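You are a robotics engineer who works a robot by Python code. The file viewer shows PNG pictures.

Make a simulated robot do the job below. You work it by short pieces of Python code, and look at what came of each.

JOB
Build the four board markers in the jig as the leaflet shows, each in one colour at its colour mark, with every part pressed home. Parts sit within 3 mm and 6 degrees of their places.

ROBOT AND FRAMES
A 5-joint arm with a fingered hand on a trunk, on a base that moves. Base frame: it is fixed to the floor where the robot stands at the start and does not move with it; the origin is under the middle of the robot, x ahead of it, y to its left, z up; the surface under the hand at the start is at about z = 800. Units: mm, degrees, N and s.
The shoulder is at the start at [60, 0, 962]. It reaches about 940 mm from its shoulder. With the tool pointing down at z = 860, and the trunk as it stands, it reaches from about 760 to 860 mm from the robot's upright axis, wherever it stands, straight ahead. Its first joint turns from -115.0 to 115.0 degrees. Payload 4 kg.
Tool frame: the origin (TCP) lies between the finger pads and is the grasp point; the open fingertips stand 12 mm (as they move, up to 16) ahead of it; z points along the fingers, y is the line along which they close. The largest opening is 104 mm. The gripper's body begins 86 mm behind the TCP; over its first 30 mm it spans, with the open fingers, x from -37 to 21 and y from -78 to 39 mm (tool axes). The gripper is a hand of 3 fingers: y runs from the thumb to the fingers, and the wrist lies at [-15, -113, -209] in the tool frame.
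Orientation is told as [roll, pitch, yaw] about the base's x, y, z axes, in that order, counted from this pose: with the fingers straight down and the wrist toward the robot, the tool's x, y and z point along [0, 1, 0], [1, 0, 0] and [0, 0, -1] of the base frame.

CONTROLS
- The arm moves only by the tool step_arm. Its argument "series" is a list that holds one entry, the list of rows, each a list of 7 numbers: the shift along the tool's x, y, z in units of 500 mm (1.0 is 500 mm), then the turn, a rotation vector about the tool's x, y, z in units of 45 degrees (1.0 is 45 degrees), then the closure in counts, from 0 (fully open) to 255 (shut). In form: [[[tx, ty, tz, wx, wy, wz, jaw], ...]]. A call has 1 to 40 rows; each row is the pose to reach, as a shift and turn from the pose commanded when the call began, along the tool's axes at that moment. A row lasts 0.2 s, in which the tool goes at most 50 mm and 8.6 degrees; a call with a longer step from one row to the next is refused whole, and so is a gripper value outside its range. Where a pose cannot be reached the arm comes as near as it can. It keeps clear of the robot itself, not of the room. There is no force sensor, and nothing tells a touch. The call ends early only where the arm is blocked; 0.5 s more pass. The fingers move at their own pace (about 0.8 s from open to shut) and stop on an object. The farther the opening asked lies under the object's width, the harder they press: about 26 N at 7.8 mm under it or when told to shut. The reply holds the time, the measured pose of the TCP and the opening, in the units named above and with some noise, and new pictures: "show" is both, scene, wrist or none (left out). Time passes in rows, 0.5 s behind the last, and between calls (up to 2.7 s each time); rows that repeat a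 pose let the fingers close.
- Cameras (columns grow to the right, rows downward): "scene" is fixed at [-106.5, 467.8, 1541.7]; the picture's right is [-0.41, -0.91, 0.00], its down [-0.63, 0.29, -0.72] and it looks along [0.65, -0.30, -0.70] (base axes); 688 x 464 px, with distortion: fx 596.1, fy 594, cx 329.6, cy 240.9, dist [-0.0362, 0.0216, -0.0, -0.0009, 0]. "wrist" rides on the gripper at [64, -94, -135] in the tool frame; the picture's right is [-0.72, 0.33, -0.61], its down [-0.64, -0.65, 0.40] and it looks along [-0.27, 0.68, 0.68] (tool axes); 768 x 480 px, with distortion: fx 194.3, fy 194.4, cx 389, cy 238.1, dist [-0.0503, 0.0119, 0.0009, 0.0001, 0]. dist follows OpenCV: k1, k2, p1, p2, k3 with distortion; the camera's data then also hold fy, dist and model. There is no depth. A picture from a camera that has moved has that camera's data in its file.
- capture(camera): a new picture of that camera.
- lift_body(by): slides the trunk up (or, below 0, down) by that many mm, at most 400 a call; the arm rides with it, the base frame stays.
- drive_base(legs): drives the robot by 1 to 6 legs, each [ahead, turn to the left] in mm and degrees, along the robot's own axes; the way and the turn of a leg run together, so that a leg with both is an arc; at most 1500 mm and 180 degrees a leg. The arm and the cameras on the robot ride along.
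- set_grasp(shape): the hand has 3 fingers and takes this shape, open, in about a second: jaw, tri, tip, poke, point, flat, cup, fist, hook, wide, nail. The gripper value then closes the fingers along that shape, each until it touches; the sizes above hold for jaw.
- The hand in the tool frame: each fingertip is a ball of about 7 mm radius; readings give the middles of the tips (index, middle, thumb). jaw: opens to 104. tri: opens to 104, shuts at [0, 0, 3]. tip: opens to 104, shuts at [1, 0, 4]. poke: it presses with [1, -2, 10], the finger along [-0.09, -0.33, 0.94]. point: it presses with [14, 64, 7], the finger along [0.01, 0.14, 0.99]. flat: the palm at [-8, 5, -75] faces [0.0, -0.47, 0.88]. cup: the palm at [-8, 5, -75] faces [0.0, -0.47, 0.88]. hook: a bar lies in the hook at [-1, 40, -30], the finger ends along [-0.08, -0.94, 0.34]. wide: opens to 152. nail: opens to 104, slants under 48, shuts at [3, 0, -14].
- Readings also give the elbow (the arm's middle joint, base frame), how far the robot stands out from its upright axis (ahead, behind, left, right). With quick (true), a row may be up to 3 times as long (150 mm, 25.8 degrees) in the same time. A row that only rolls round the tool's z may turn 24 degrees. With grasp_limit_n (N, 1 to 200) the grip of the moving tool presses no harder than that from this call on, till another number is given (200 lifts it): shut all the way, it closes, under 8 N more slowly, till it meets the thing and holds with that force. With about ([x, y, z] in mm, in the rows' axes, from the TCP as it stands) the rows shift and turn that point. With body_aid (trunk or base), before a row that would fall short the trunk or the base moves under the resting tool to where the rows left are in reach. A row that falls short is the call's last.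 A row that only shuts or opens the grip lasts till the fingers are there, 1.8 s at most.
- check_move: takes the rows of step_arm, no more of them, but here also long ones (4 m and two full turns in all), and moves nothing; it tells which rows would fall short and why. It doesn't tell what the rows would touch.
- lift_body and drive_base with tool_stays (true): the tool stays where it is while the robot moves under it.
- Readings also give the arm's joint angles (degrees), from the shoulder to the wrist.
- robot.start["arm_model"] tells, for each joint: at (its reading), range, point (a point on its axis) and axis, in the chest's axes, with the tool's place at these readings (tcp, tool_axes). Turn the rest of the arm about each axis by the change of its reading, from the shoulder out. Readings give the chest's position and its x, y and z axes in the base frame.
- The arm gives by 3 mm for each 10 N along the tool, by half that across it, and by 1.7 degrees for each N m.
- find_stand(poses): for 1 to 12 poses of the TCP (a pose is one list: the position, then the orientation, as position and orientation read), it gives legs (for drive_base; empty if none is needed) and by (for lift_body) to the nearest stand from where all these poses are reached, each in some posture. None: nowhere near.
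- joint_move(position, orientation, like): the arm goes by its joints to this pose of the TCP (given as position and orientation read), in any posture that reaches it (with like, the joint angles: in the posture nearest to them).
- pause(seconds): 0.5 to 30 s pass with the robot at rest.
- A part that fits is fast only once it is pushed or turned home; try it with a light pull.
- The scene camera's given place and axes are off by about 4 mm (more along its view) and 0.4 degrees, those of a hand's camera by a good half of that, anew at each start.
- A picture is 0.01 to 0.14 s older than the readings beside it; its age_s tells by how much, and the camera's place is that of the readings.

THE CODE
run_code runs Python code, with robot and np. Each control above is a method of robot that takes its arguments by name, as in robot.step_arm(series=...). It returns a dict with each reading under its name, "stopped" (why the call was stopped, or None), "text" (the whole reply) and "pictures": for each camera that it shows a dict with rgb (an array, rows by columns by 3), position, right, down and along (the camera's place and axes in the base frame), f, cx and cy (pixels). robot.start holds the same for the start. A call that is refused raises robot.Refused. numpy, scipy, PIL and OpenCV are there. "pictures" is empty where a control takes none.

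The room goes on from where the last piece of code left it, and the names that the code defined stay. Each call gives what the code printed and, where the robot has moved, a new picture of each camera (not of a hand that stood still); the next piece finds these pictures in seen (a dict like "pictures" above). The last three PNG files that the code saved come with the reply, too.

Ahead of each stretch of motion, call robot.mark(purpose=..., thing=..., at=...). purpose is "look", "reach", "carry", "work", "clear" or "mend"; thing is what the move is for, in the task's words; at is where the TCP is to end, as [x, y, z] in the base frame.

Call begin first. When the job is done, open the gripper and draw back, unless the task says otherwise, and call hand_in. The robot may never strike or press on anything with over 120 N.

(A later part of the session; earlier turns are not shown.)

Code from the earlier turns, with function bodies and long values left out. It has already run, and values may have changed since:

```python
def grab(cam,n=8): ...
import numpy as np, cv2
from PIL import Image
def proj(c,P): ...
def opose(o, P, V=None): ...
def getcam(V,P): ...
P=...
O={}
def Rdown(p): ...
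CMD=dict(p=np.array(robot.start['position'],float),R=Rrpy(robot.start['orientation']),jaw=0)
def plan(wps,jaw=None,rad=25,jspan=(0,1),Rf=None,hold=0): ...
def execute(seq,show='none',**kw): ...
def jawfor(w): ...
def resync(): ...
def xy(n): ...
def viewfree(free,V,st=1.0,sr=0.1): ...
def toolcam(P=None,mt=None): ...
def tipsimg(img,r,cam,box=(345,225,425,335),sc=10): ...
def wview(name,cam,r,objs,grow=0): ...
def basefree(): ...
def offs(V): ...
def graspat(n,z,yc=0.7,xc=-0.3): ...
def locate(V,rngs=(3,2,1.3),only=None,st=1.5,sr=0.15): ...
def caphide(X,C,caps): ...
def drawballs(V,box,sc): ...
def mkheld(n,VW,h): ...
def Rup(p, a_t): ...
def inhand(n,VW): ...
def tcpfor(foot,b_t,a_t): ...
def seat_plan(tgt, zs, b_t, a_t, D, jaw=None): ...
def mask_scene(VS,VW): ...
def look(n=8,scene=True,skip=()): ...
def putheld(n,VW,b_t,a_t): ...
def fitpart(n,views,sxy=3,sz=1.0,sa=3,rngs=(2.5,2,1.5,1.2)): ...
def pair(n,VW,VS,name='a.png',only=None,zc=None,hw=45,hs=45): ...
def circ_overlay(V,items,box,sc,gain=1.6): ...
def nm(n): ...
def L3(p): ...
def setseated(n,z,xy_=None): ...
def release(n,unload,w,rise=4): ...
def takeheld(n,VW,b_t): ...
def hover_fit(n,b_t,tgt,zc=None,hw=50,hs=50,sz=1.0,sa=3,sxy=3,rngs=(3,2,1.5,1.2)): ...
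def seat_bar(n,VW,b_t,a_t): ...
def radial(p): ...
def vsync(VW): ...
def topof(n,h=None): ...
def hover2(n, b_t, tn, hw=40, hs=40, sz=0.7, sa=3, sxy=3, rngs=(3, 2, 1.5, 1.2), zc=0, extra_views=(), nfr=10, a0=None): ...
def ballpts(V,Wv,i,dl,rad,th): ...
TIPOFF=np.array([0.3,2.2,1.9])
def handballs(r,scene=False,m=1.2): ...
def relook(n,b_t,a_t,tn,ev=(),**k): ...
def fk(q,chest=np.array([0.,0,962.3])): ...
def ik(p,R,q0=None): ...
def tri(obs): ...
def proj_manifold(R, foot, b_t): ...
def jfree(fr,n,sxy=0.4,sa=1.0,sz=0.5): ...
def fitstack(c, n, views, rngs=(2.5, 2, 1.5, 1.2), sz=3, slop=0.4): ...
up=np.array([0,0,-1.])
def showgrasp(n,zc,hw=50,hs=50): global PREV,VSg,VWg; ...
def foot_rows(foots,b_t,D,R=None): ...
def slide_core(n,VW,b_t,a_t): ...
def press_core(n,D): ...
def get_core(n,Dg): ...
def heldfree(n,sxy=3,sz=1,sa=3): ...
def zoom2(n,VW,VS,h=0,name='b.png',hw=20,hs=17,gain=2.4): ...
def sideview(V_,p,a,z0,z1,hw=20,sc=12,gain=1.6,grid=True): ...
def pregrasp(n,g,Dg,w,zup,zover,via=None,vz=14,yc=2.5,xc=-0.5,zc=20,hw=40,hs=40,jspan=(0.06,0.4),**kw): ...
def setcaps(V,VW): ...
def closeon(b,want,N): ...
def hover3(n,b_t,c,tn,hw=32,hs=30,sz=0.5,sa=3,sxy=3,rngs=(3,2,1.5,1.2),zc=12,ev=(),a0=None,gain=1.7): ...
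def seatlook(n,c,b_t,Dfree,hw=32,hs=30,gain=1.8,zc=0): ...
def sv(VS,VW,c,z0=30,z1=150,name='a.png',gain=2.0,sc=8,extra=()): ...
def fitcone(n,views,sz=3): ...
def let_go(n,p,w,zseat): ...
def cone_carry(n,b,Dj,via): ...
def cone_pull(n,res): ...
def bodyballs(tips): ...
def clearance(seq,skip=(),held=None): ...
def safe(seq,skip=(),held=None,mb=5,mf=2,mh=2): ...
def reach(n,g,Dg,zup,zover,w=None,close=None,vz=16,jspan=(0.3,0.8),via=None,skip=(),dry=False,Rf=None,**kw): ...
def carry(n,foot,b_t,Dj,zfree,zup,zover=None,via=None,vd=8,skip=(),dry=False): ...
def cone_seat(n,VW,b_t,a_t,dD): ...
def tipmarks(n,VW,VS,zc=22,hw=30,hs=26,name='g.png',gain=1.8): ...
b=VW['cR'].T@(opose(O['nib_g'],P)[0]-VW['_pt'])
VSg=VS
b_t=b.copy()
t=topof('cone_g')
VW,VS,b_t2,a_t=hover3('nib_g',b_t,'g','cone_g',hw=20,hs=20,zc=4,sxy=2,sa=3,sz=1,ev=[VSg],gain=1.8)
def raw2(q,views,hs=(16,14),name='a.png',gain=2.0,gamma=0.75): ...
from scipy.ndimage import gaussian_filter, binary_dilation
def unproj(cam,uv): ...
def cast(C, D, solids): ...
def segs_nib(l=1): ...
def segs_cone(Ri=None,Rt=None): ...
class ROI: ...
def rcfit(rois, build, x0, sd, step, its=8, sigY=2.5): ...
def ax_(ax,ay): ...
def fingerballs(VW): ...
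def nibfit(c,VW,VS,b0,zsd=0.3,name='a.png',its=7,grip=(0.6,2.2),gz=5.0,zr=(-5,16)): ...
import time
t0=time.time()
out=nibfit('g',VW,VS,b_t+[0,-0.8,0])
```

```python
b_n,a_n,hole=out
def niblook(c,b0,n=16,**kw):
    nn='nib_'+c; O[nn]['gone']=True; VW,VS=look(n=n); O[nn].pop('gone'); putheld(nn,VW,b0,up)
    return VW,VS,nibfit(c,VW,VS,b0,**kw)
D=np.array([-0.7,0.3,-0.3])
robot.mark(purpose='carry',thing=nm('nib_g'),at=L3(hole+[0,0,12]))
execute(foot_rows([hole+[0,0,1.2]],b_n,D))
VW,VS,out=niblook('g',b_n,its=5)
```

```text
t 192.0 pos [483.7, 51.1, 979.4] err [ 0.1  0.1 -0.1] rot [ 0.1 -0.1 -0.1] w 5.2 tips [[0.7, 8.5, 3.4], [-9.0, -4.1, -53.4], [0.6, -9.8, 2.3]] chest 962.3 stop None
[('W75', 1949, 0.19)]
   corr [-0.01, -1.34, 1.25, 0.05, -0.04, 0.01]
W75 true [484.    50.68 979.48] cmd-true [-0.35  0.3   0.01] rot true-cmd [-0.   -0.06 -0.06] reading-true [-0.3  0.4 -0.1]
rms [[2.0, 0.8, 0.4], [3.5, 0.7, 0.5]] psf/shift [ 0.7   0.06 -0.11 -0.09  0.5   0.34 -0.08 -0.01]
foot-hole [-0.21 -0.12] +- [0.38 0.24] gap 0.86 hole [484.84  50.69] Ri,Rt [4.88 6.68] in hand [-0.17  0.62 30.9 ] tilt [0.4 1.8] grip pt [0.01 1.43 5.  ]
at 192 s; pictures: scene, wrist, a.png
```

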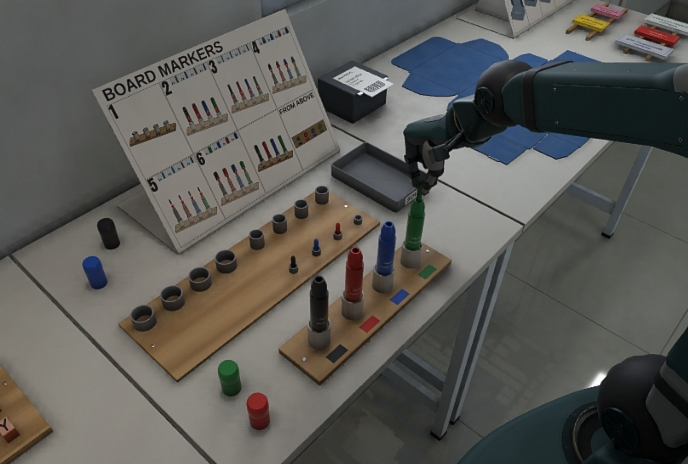

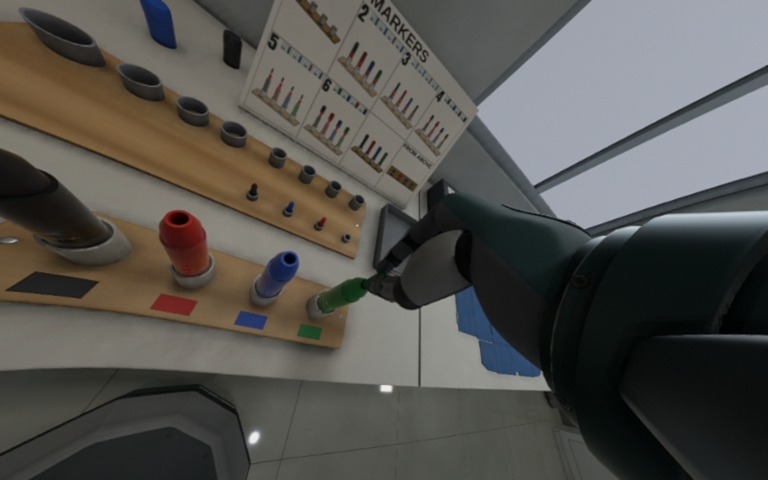

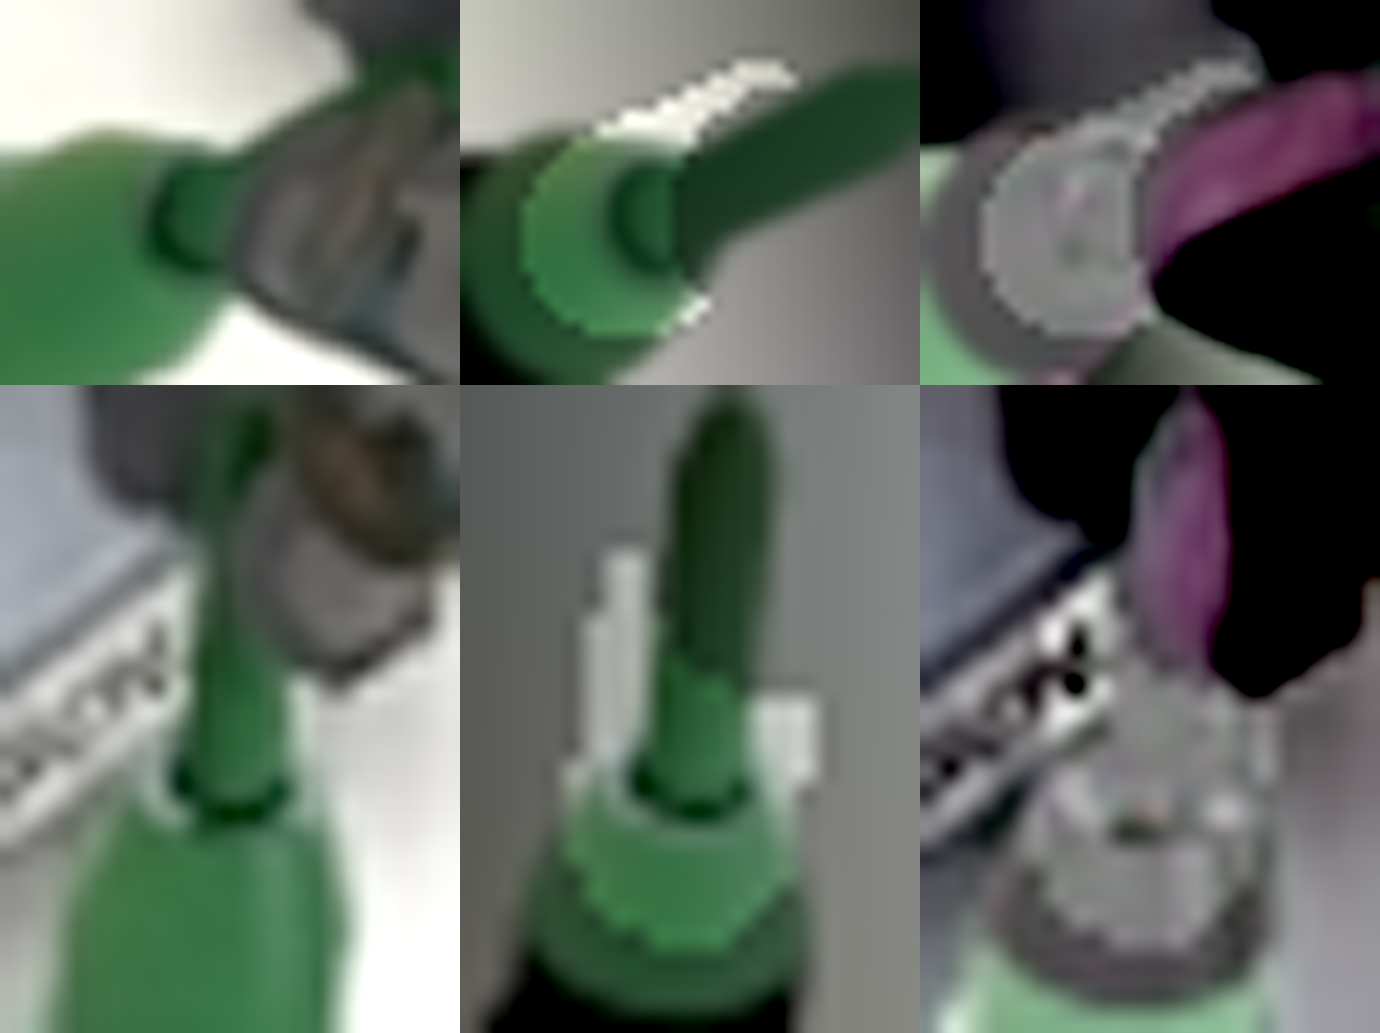

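```python
b_n,a_n,hole=out; D0=VW['D'].copy(); p0=CMD['p'].copy(); rad=radial(p0)
seq=[]
for dz,k in((2,0.15),(4.5,0.1),(8,0.0)):
    p=p0+[0,0.05,-dz]+k*rad; seq.append((p,Rdown(p),255))
execute(seq)
O['nib_g']['gone']=True; VW,VS=look(n=10); O['nib_g'].pop('gone'); print('deflection',(D0-VW['D']).round(2)); putheld('nib_g',VW,b_n,up)
raw2(topof('cone_g')+[0,0,10],[VW,VS],hs=(22,18))
```

```text
t 193.1 pos [484.9, 51.1, 972.1] err [1.3 0.1 0.6] rot [ 0.1 -0.2 -0.2] w 6.2 tips [[1.2, 7.5, 4.6], [-8.9, -3.5, -55.4], [0.1, -11.0, 2.6]] chest 962.3 stop None
[('W76', 1933, 0.21)]
   corr [-0.2, -0.29, 0.66, 0.06, 0.08, -0.0]
W76 true [484.34  50.7  972.48] cmd-true [-0.69  0.33 -0.98] rot true-cmd [ 0.02 -0.11 -0.06] reading-true [ 0.6  0.4 -0.4]
deflection [ 0.34 -0.03  0.99]
[374 280]
[419 194]
at 193 s; pictures: scene, wrist, a.png
```

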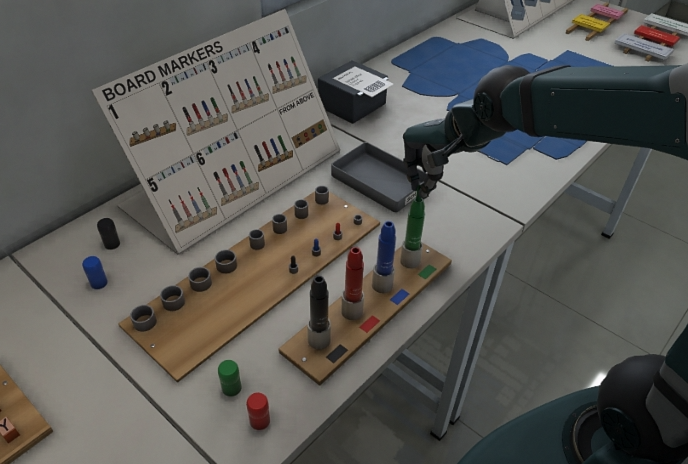

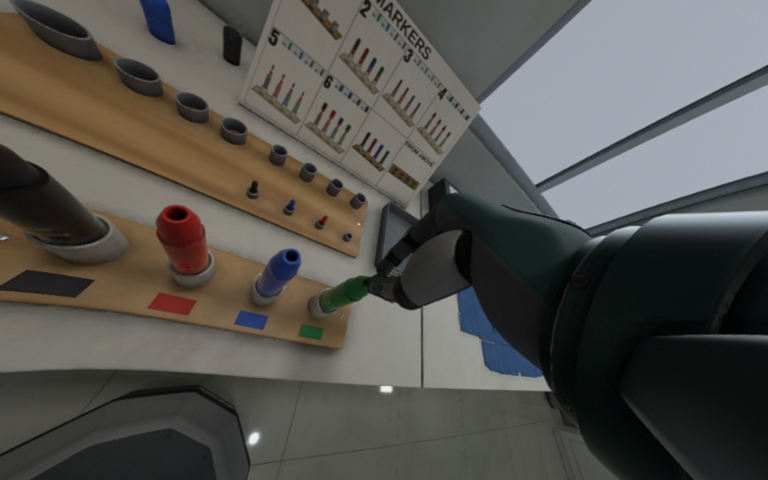

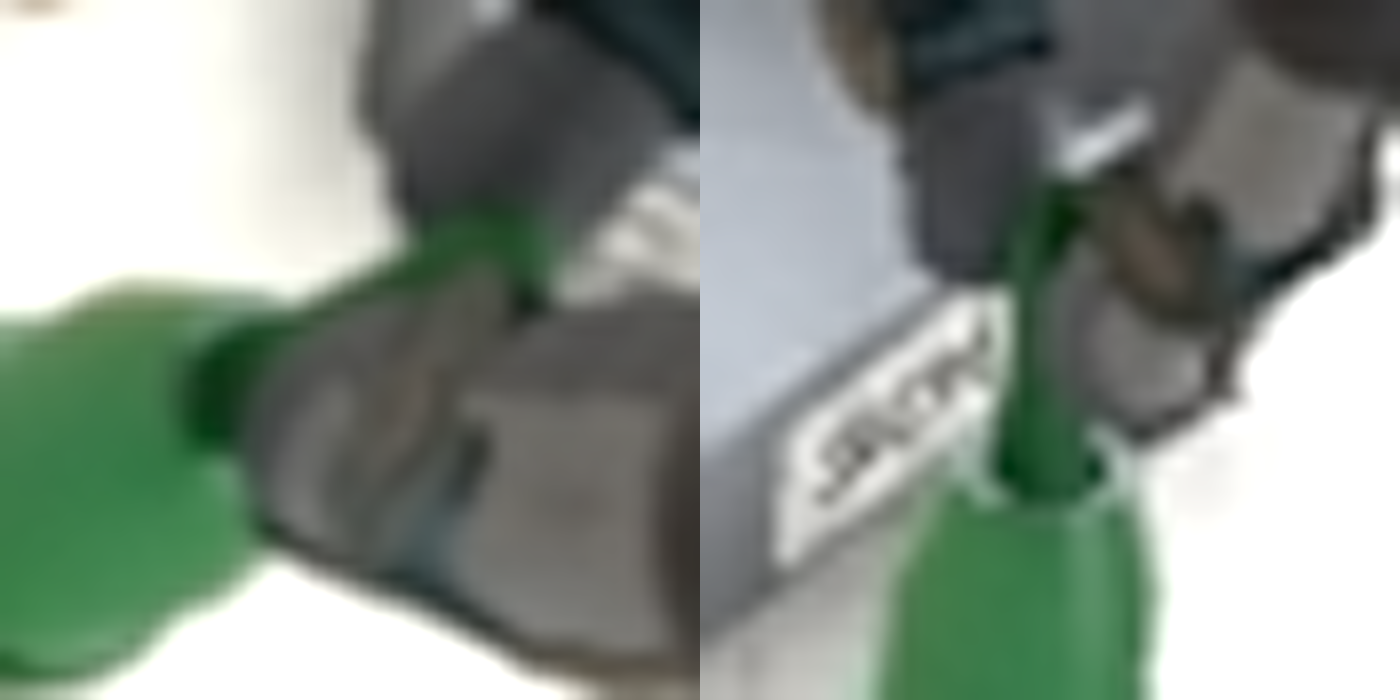

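```python
D1=VW['D'].copy(); p0=CMD['p'].copy()
robot.mark(purpose='work',thing=nm('nib_g'),at=L3(p0+[0,0,-12]))
seq=[]
for dz,k in((4,0.0),(8,-0.1),(12,-0.2)):
    p=p0+[0,0,-dz]+k*rad; seq.append((p,Rdown(p),255))
execute(seq)
O['nib_g']['gone']=True; VW,VS=look(n=10); O['nib_g'].pop('gone'); print('deflection',(D1-VW['D']).round(2)); putheld('nib_g',VW,b_n,up)
raw2(topof('cone_g')+[0,0,10],[VW,VS],hs=(22,18))
```

```text
t 193.9 pos [483.8, 50.0, 961.8] err [ 0.3 -1.   2.3] rot [ 0.2 -0.1 -0.2] w 6.2 tips [[1.2, 7.5, 4.6], [-8.9, -3.5, -55.4], [0.1, -11.0, 2.6]] chest 962.3 stop None
[('W77', 1953, 0.2)]
   corr [0.41, 0.17, 1.04, 0.0, -0.01, 0.01]
W77 true [483.72  51.07 960.92] cmd-true [-0.27 -0.07 -1.43] rot true-cmd [ 0.05 -0.05 -0.04] reading-true [ 0.1 -1.1  0.9]
deflection [-0.42  0.39  0.45]
[381 277]
[419 194]
at 194 s; pictures: scene, wrist, a.png
```

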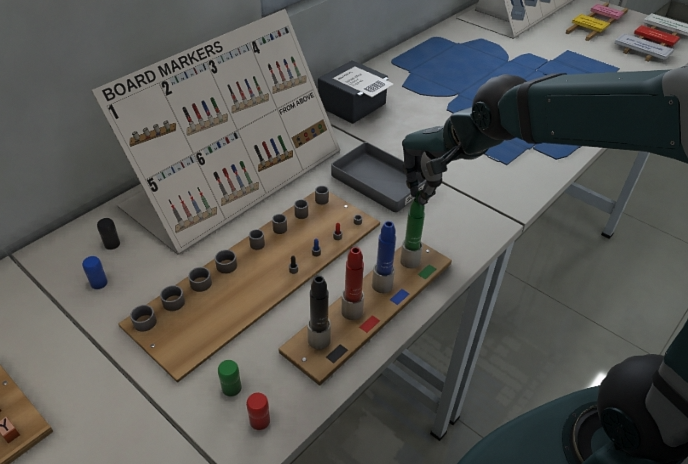

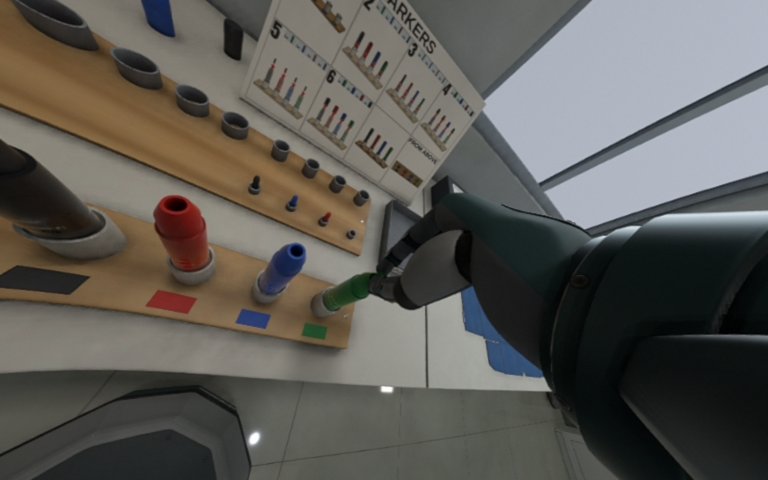

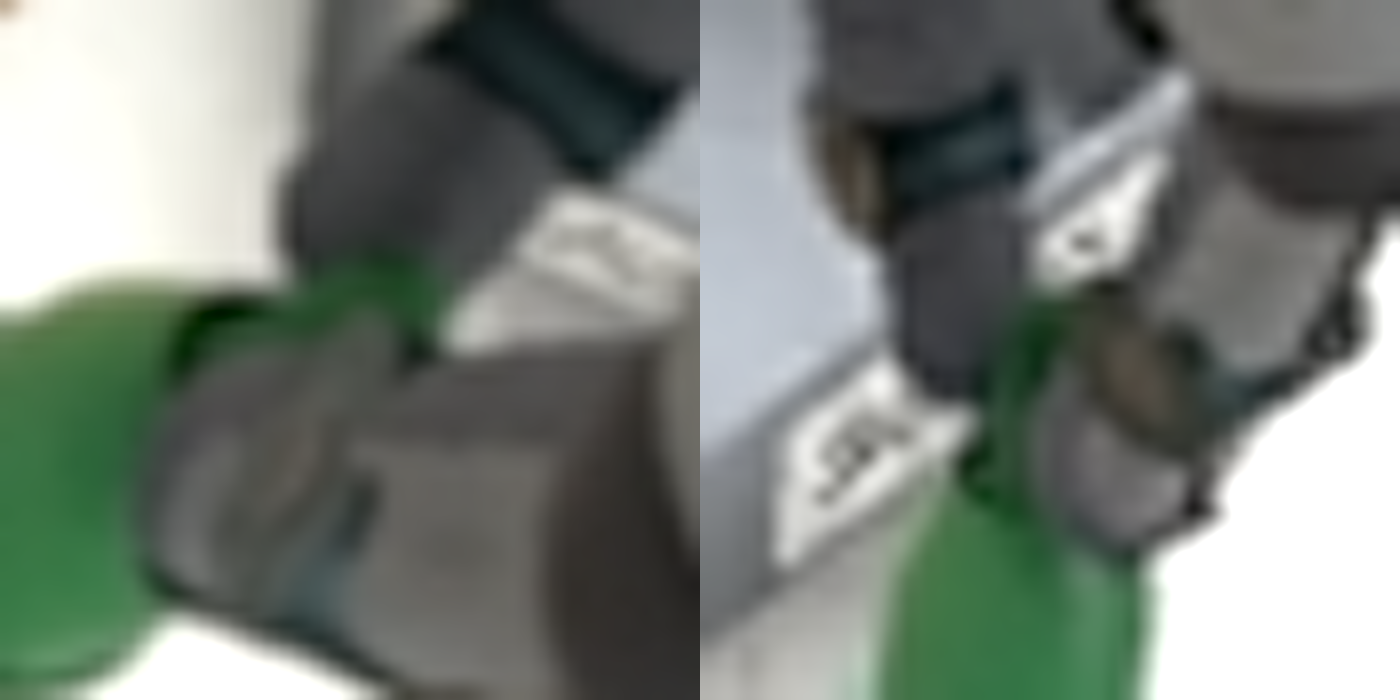

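```python
p0=CMD['p'].copy(); j=jawfor(13); R=CMD['R']
robot.mark(purpose='work',thing=nm('nib_g'),at=L3(p0+[0,0,16]))
execute([(p0,R,j),(p0+[-0.2,0,7],R,j),(p0+[-0.5,0,16.5],Rdown(p0),j)])
setseated('nib_g',927.); P['Jnib_g.x'],P['Jnib_g.y']=topof('cone_g')[:2]
VW,VS=look(n=14,skip=['nib_g'])
def nibtop(c,VW,VS,z0,name='a.png',its=6,zr=(-5,18)):
    top=topof('cone_'+c); ac=opose(O['cone_'+c],P)[1]
    pts=np.array([top+[0,0,z] for z in np.linspace(zr[0],zr[1],8)]); B=fingerballs(VW)
    rois=[ROI(V_,pts,8.0,B,ss=4) for V_ in(VW,VS)]
    def build(x):
        t=np.r_[x[3:5],top[2]]; a=ax_(x[1],x[2]); f=t-a*(top[2]-x[0])+np.r_[a[:2],0]*10
        return [(f,a,segs_nib()),(t-ac*P['cone.H'],ac,segs_cone(4.8,6.55))]
    x,sd,C=rcfit(rois,build,np.r_[z0,0,0,top[:2]],[4,1.5,1.5,1,1],[.25,.5,.5,.15,.15],its=its)
    print('nib foot z %.2f +-%.2f'%(x[0],sd[0]),'sticks out %.2f'%(x[0]+P['nib.H']+P['nib.Rt']-top[2]),'tilt',x[1:3].round(1),'hole',x[3:5].round(2))
    Image.fromarray(np.vstack([R_.show() for R_ in rois])).save(name); return x
x=nibtop('g',VW,VS,928)
```

```text
t 195.4 pos [481.6, 50.7, 977.7] err [-1.4 -0.3  1.7] rot [ 0.2 -0.1 -0.2] w 14.4 tips [[1.2, 12.2, 4.4], [-7.9, -3.4, -46.7], [-0.7, -14.3, 2.9]] chest 962.3 stop None
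[('W78', 1946, 0.2)]
   corr [-0.1, -0.07, 0.29, 0.02, 0.08, 0.03]
W78 true [482.24  50.9  977.5 ] cmd-true [ 0.72  0.11 -1.51] rot true-cmd [ 0.02 -0.07 -0.04] reading-true [-0.6 -0.2  0.2]
rms [[2.1, 0.6, 0.5], [3.6, 0.7, 0.4]] psf/shift [ 0.64  0.05  0.01 -0.05  0.67  0.24  0.19  0.13]
nib foot z 929.89 +-0.26 sticks out 16.84 tilt [ 1.8 -1.4] hole [485.27  50.07]
at 195 s; pictures: scene, wrist, a.png
```

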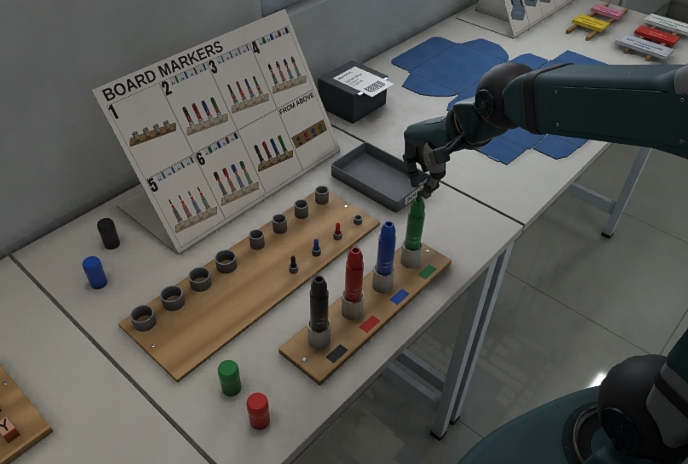

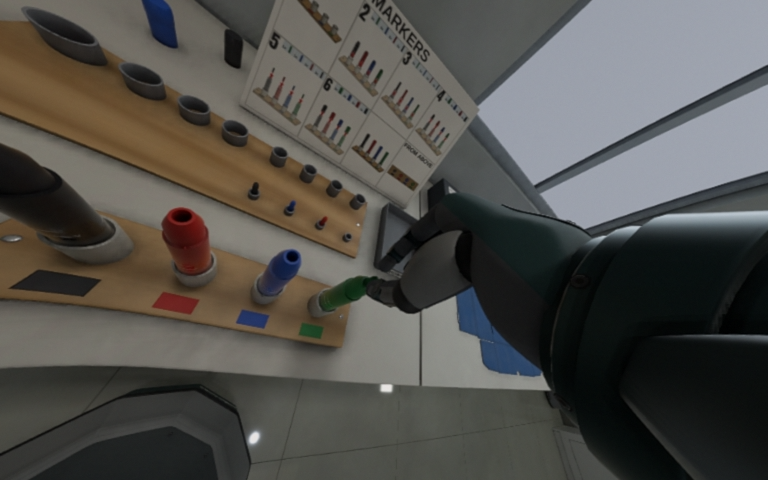

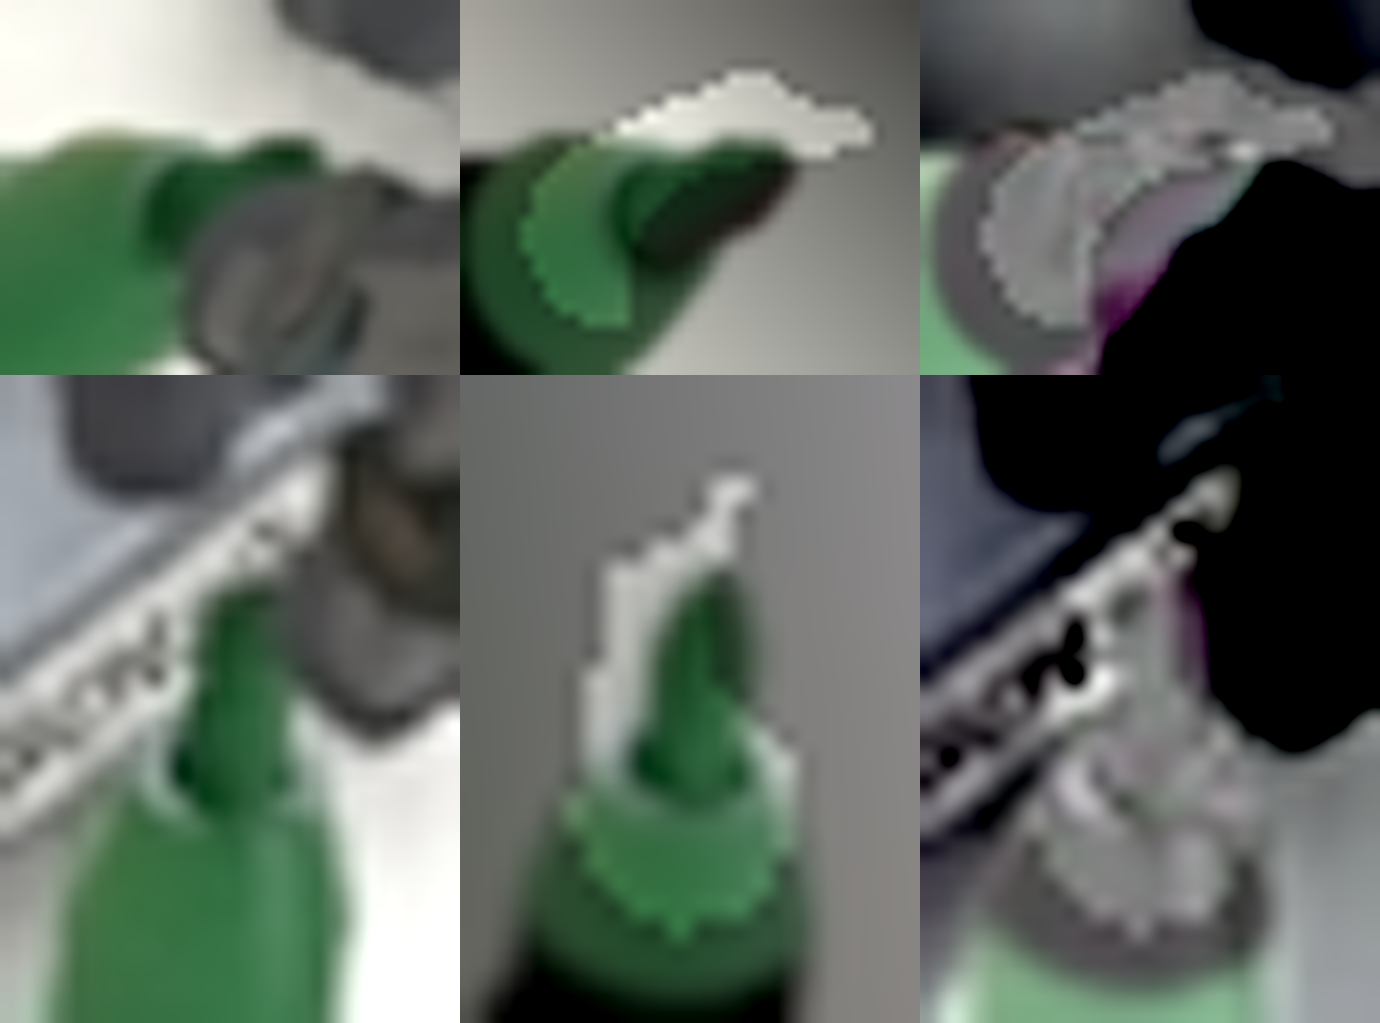

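```python
VC=np.array([0.6,2.0,8.9]); tip=np.r_[x[3:5],x[0]+P['nib.H']+P['nib.Rt']]; D=np.array([-0.1,0.1,-1.3])
p=tcpfor(tip+[0,0,3.5],VC,up)+D
r=execute([(p,Rdown(p),255)],grasp_limit_n=6)
t=np.array(r['fingertips']); assert 9<t[0,1]-t[2,1]<17 and abs(t[0,0]-t[2,0])<3.5
VW,VS=look(n=10,skip=['nib_g']); tipmarks('nib_g',VW,VS,zc=35); print(VW['cR'].T@(tip-VW['_pt']))
```

```text
t 196.1 pos [483.6, 49.8, 976.6] err [0.4 0.4 0.9] rot [ 0.1 -0.1  0.1] w 4.0 tips [[1.0, 7.7, 3.9], [-7.3, -4.4, -47.3], [0.5, -8.7, 3.3]] chest 962.3 stop None
[('W79', 1946, 0.21)]
   corr [-0.13, -0.48, -0.33, 0.12, 0.07, 0.04]
W79 true [482.88  49.65 977.49] cmd-true [ 0.35 -0.24 -1.82] rot true-cmd [-0.06 -0.09  0.13] reading-true [ 0.7  0.2 -0.9]
[ 0.22826365  2.41684488 12.91977577]
at 196 s; pictures: scene, wrist, g.png
```

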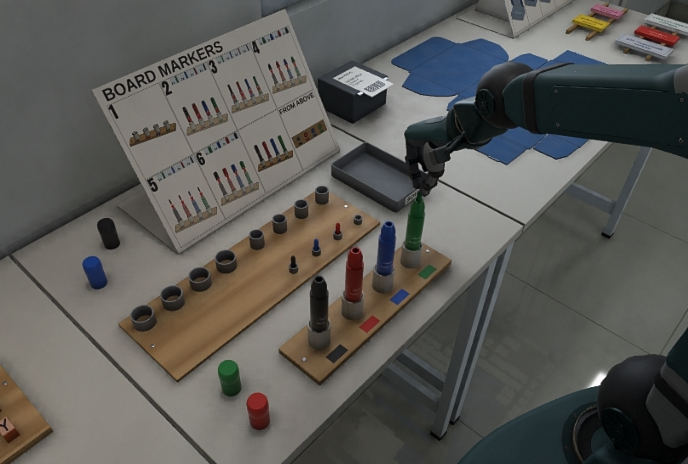

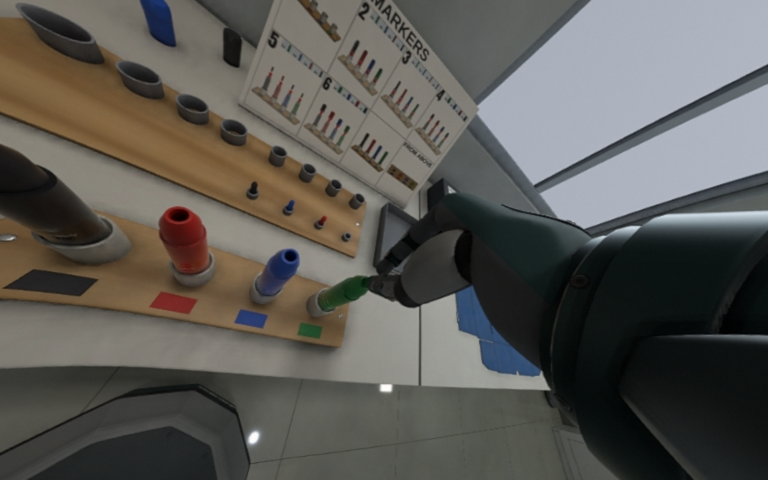

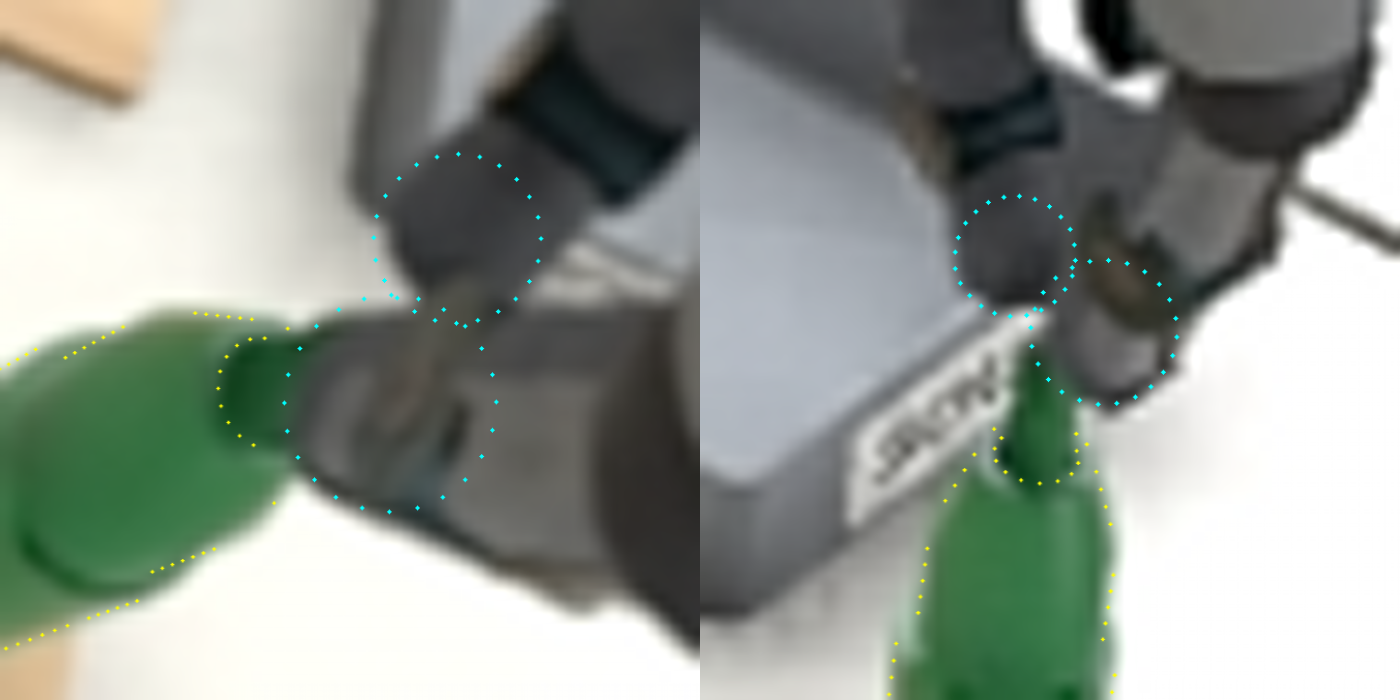

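```python
r=robot.capture(camera='wrist'); print(r['text']); print([k for k in r])
VW,VS=look(n=10,skip=['nib_g']); tipmarks('nib_g',VW,VS,zc=35)
```

```text
taken
['stopped', 'text', 'taken', 'pictures']
[('W80', 1947, 0.2)]
   corr [-0.13, -0.48, -0.32, 0.12, 0.07, 0.05]
W80 true [482.88  49.65 977.5 ] cmd-true [ 0.34 -0.24 -1.83] rot true-cmd [-0.06 -0.09  0.13] reading-true [ 0.7  0.2 -0.9]
at 196 s; pictures: g.png
```

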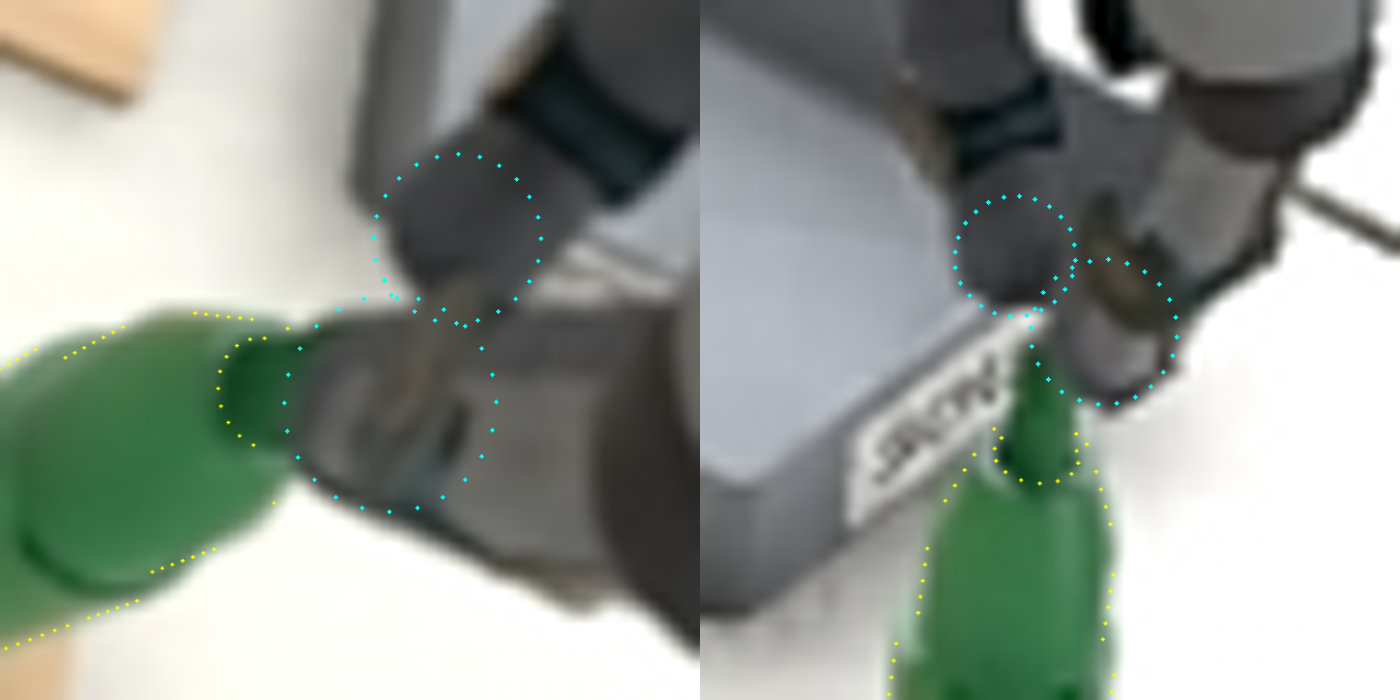

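```python
D2=VW['D'].copy(); p0=CMD['p'].copy()+[0.1,-0.1,0]; rad=radial(p0)
def zrows(p0,zs,jaw=255):
    out=[]
    for dz,k in zs:
        p=p0+[0,0,dz]+k*radial(p0); out.append((p,Rdown(p),jaw))
    return out
execute(zrows(p0,[(-4,0),(-7.5,0),(-10,0)]))
execute(zrows(p0,[(-11,-0.1),(-13.5,-0.4),(-16,-0.8),(-18.5,-1.1)]),grasp_limit_n=16)
VW,VS=look(n=10,skip=['nib_g']); print('deflection',(D2-VW['D']).round(2)); tipmarks('nib_g',VW,VS,zc=30)
```

```text
t 197.2 pos [483.6, 48.7, 972.5] err [ 0.3 -0.6  6.8] rot [ 0.  -0.5 -0. ] w 0.1 tips [[1.3, 2.7, 4.0], [-7.8, -4.5, -53.6], [-0.8, -4.1, 1.6]] chest 962.4 stop None
t 198.5 pos [483.9, 50.8, 970.7] err [ 1.7  1.6 13.5] rot [ 0.1 -1.1 -0. ] w 0.1 tips [[2.1, 4.2, 3.5], [-8.0, -4.2, -51.8], [-1.4, -5.6, 1.7]] chest 962.3 stop None
[('W81', 1956, 0.21)]
   corr [0.87, -0.51, 0.1, -0.01, 0.03, -0.02]
W81 true [484.21  49.97 971.12] cmd-true [ -1.98  -0.78 -13.95] rot true-cmd [ 0.07 -0.91  0.09] reading-true [-0.3  0.8 -0.4]
deflection [ 2.32  0.55 12.13]
at 198 s; pictures: scene, wrist, g.png
```

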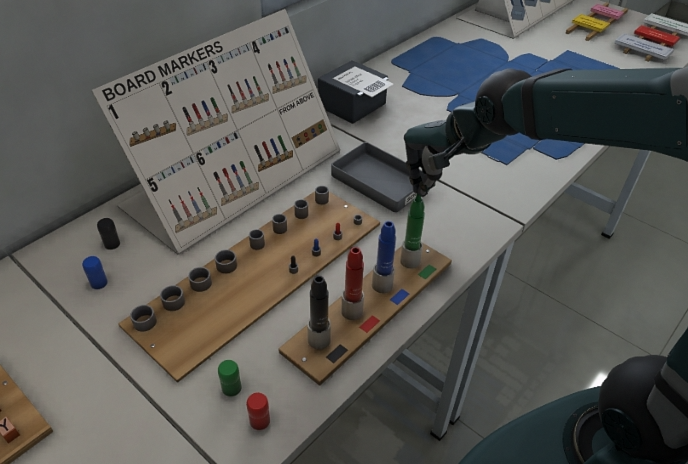

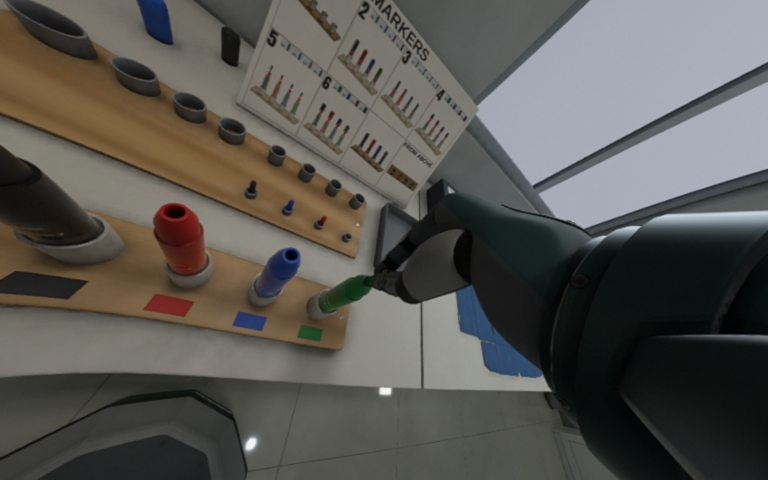

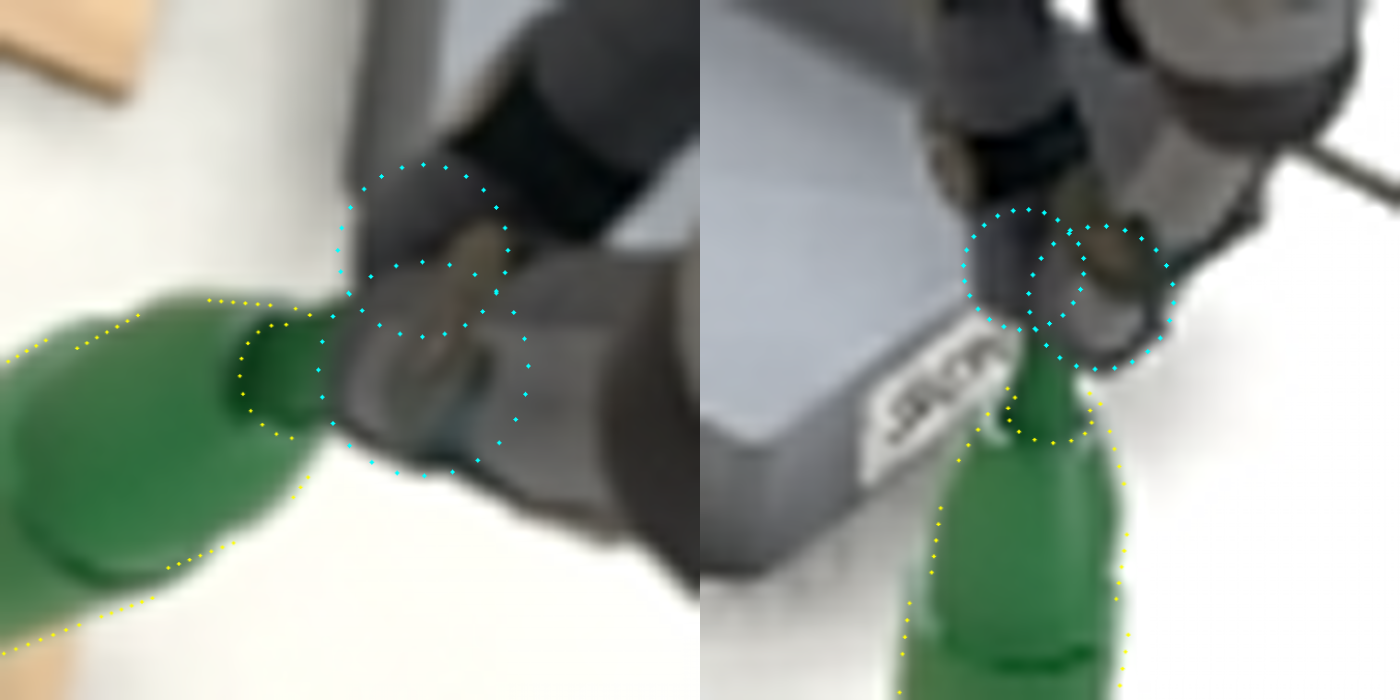

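```python
p0=CMD['p'].copy(); j=jawfor(20)
robot.mark(purpose='clear',thing=nm('nib_g'),at=L3(p0+[0,0,26]))
seq=zrows(p0,[(8,0.6),(16,0.9)])+zrows(p0,[(22,0.9),(26,0.9)],j)
execute(seq)
VW,VS=look(n=14,skip=['nib_g']); x=nibtop('g',VW,VS,927.5)
```

```text
t 199.8 pos [484.8, 49.5, 986.0] err [1.7 0.2 2.8] rot [ 0.  -0.1  0.1] w 17.0 tips [[0.6, 15.4, 3.7], [-8.8, -3.0, -47.0], [0.3, -17.7, 3.2]] chest 962.3 stop None
[('W82', 1922, 0.2)]
   corr [-0.15, -0.12, 0.2, 0.03, 0.03, 0.04]
W82 true [483.74  49.56 985.07] cmd-true [-0.61 -0.27 -1.89] rot true-cmd [-0.07 -0.09  0.12] reading-true [ 1.1 -0.1  0.9]
rms [[1.8, 0.7, 0.5], [3.9, 0.6, 0.8]] psf/shift [ 0.74  0.06 -0.29 -0.02  0.61  0.17 -0.08  0.  ]
nib foot z 929.02 +-0.30 sticks out 15.97 tilt [ 0.9 -0.6] hole [484.97  50.48]
at 200 s; pictures: scene, wrist, a.png
```

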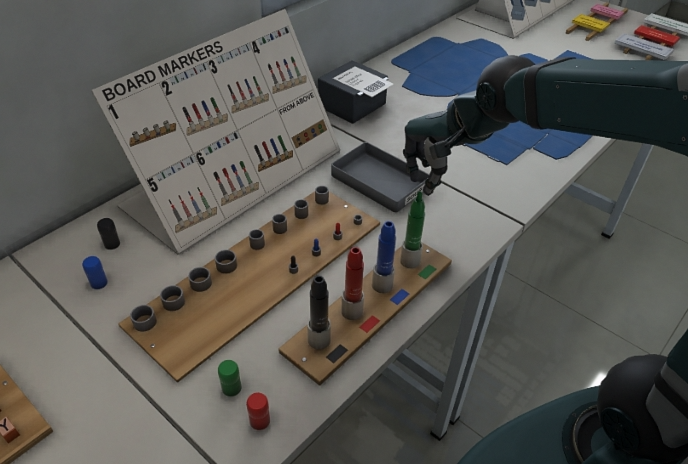

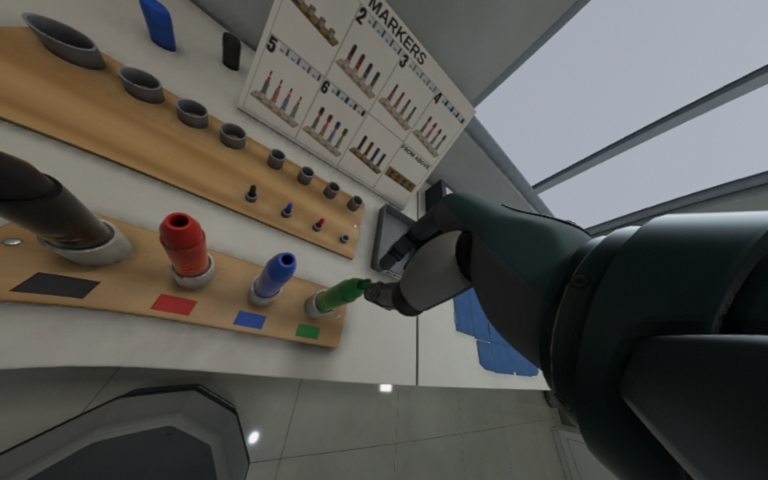

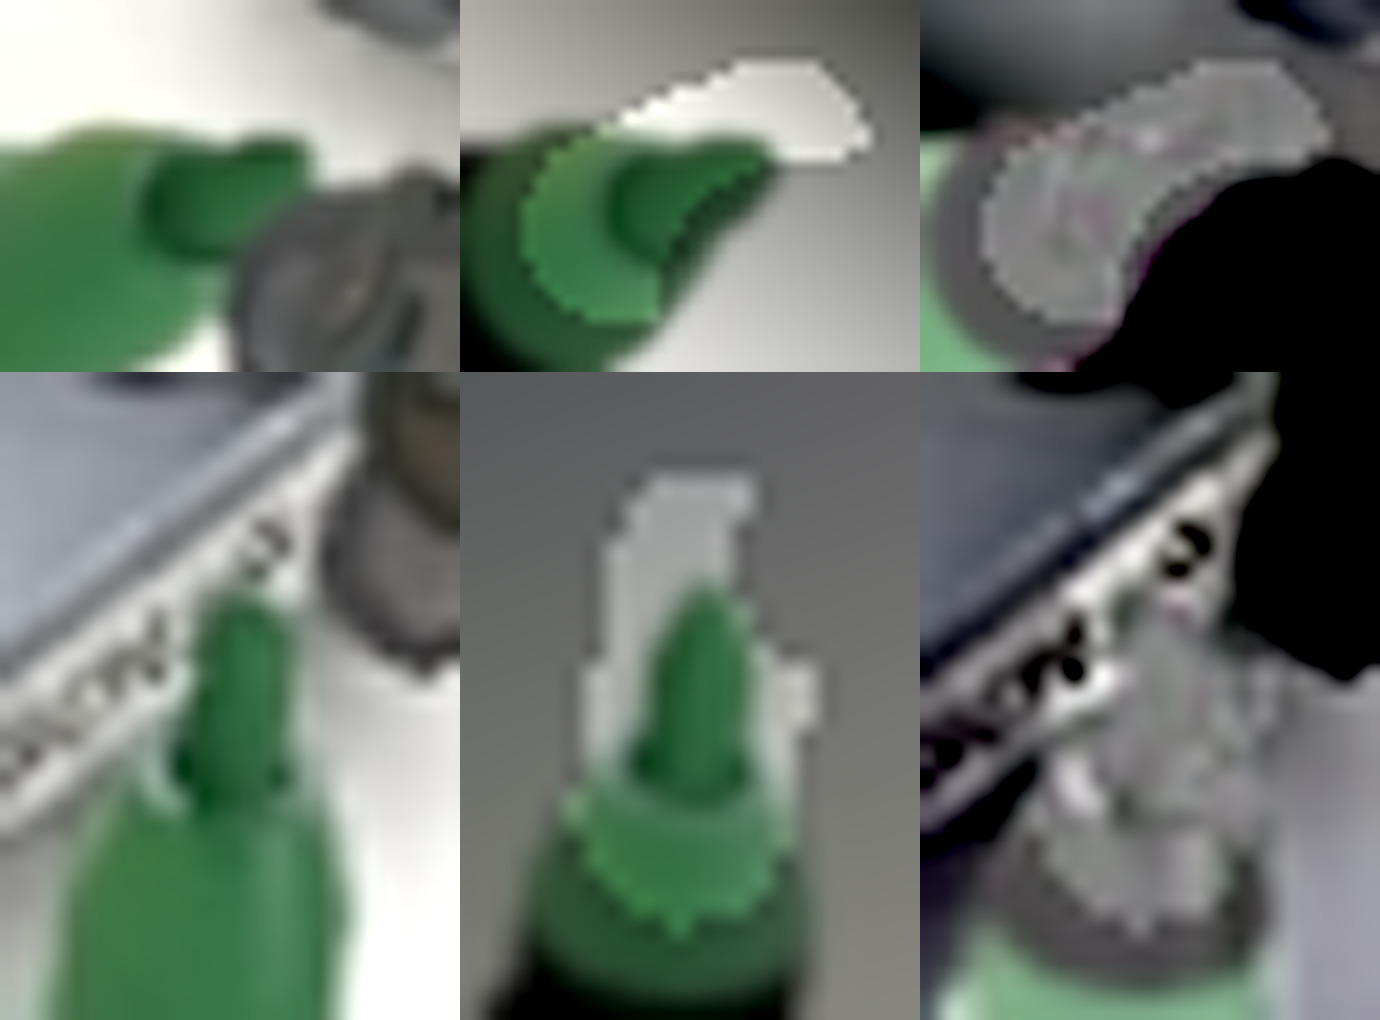

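```python
ZN=929.0; P['Jnib_g.z']=ZN; O['nib_g']['nofit']=True
def nib_reach(c,via,Dg=(-1.0,-0.3,-0.6),zup=None):
    n='nib_'+c; g=graspat(n,P['zb']+31,yc=1.8,xc=0.5); q=g+np.array(Dg); p0=CMD['p'].copy()
    wps=([] if zup is None else [(np.r_[p0[:2],zup],25,6)])+[(np.array(v,float),45,60) for v in np.atleast_2d(via)]+[(np.r_[q[:2],880],45,14),(q,14)]
    seq=plan(wps,jaw=jawfor(20),jspan=(0,0.3)); safe(seq,skip=[n,'hn_'+c]); robot.mark(purpose='reach',thing=nm(n),at=L3(g))
    execute(seq,grasp_limit_n=200)
    VW,VS=look(n=10); b=VW['cR'].T@(opose(O[n],P)[0]-VW['_pt']); print('in hand',b.round(2)); tipmarks(n,VW,VS); return VW,VS,b
VW,VS,b=nib_reach('b',(540,125,985))
```

```text
clear {'fingers': (9.8, 'nib_g', [489.0, 58.0, 983.0]), 'body': (20.3, 'cone_r', [567.0, 186.0, 837.0])}
t 202.1 pos [569.7, 185.6, 837.0] err [ 2.4 -0.7  0.4] rot [ 0.1  0.  -0.3] w 18.8 tips [[0.7, 17.2, 3.8], [-8.8, -3.0, -47.0], [-0.6, -18.9, 2.9]] chest 962.3 stop None
[('W83', 1275, 0.14)]
   corr [-1.19, 0.67, 0.55, -0.0, 0.0, 0.01]
W83 true [568.92 186.96 836.93] cmd-true [-1.64 -0.67 -0.32] rot true-cmd [ 0.07  0.02 -0.18] reading-true [ 0.8 -1.4  0.1]
in hand [ 0.35  1.07 30.72]
at 202 s; pictures: scene, wrist, g.png
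```

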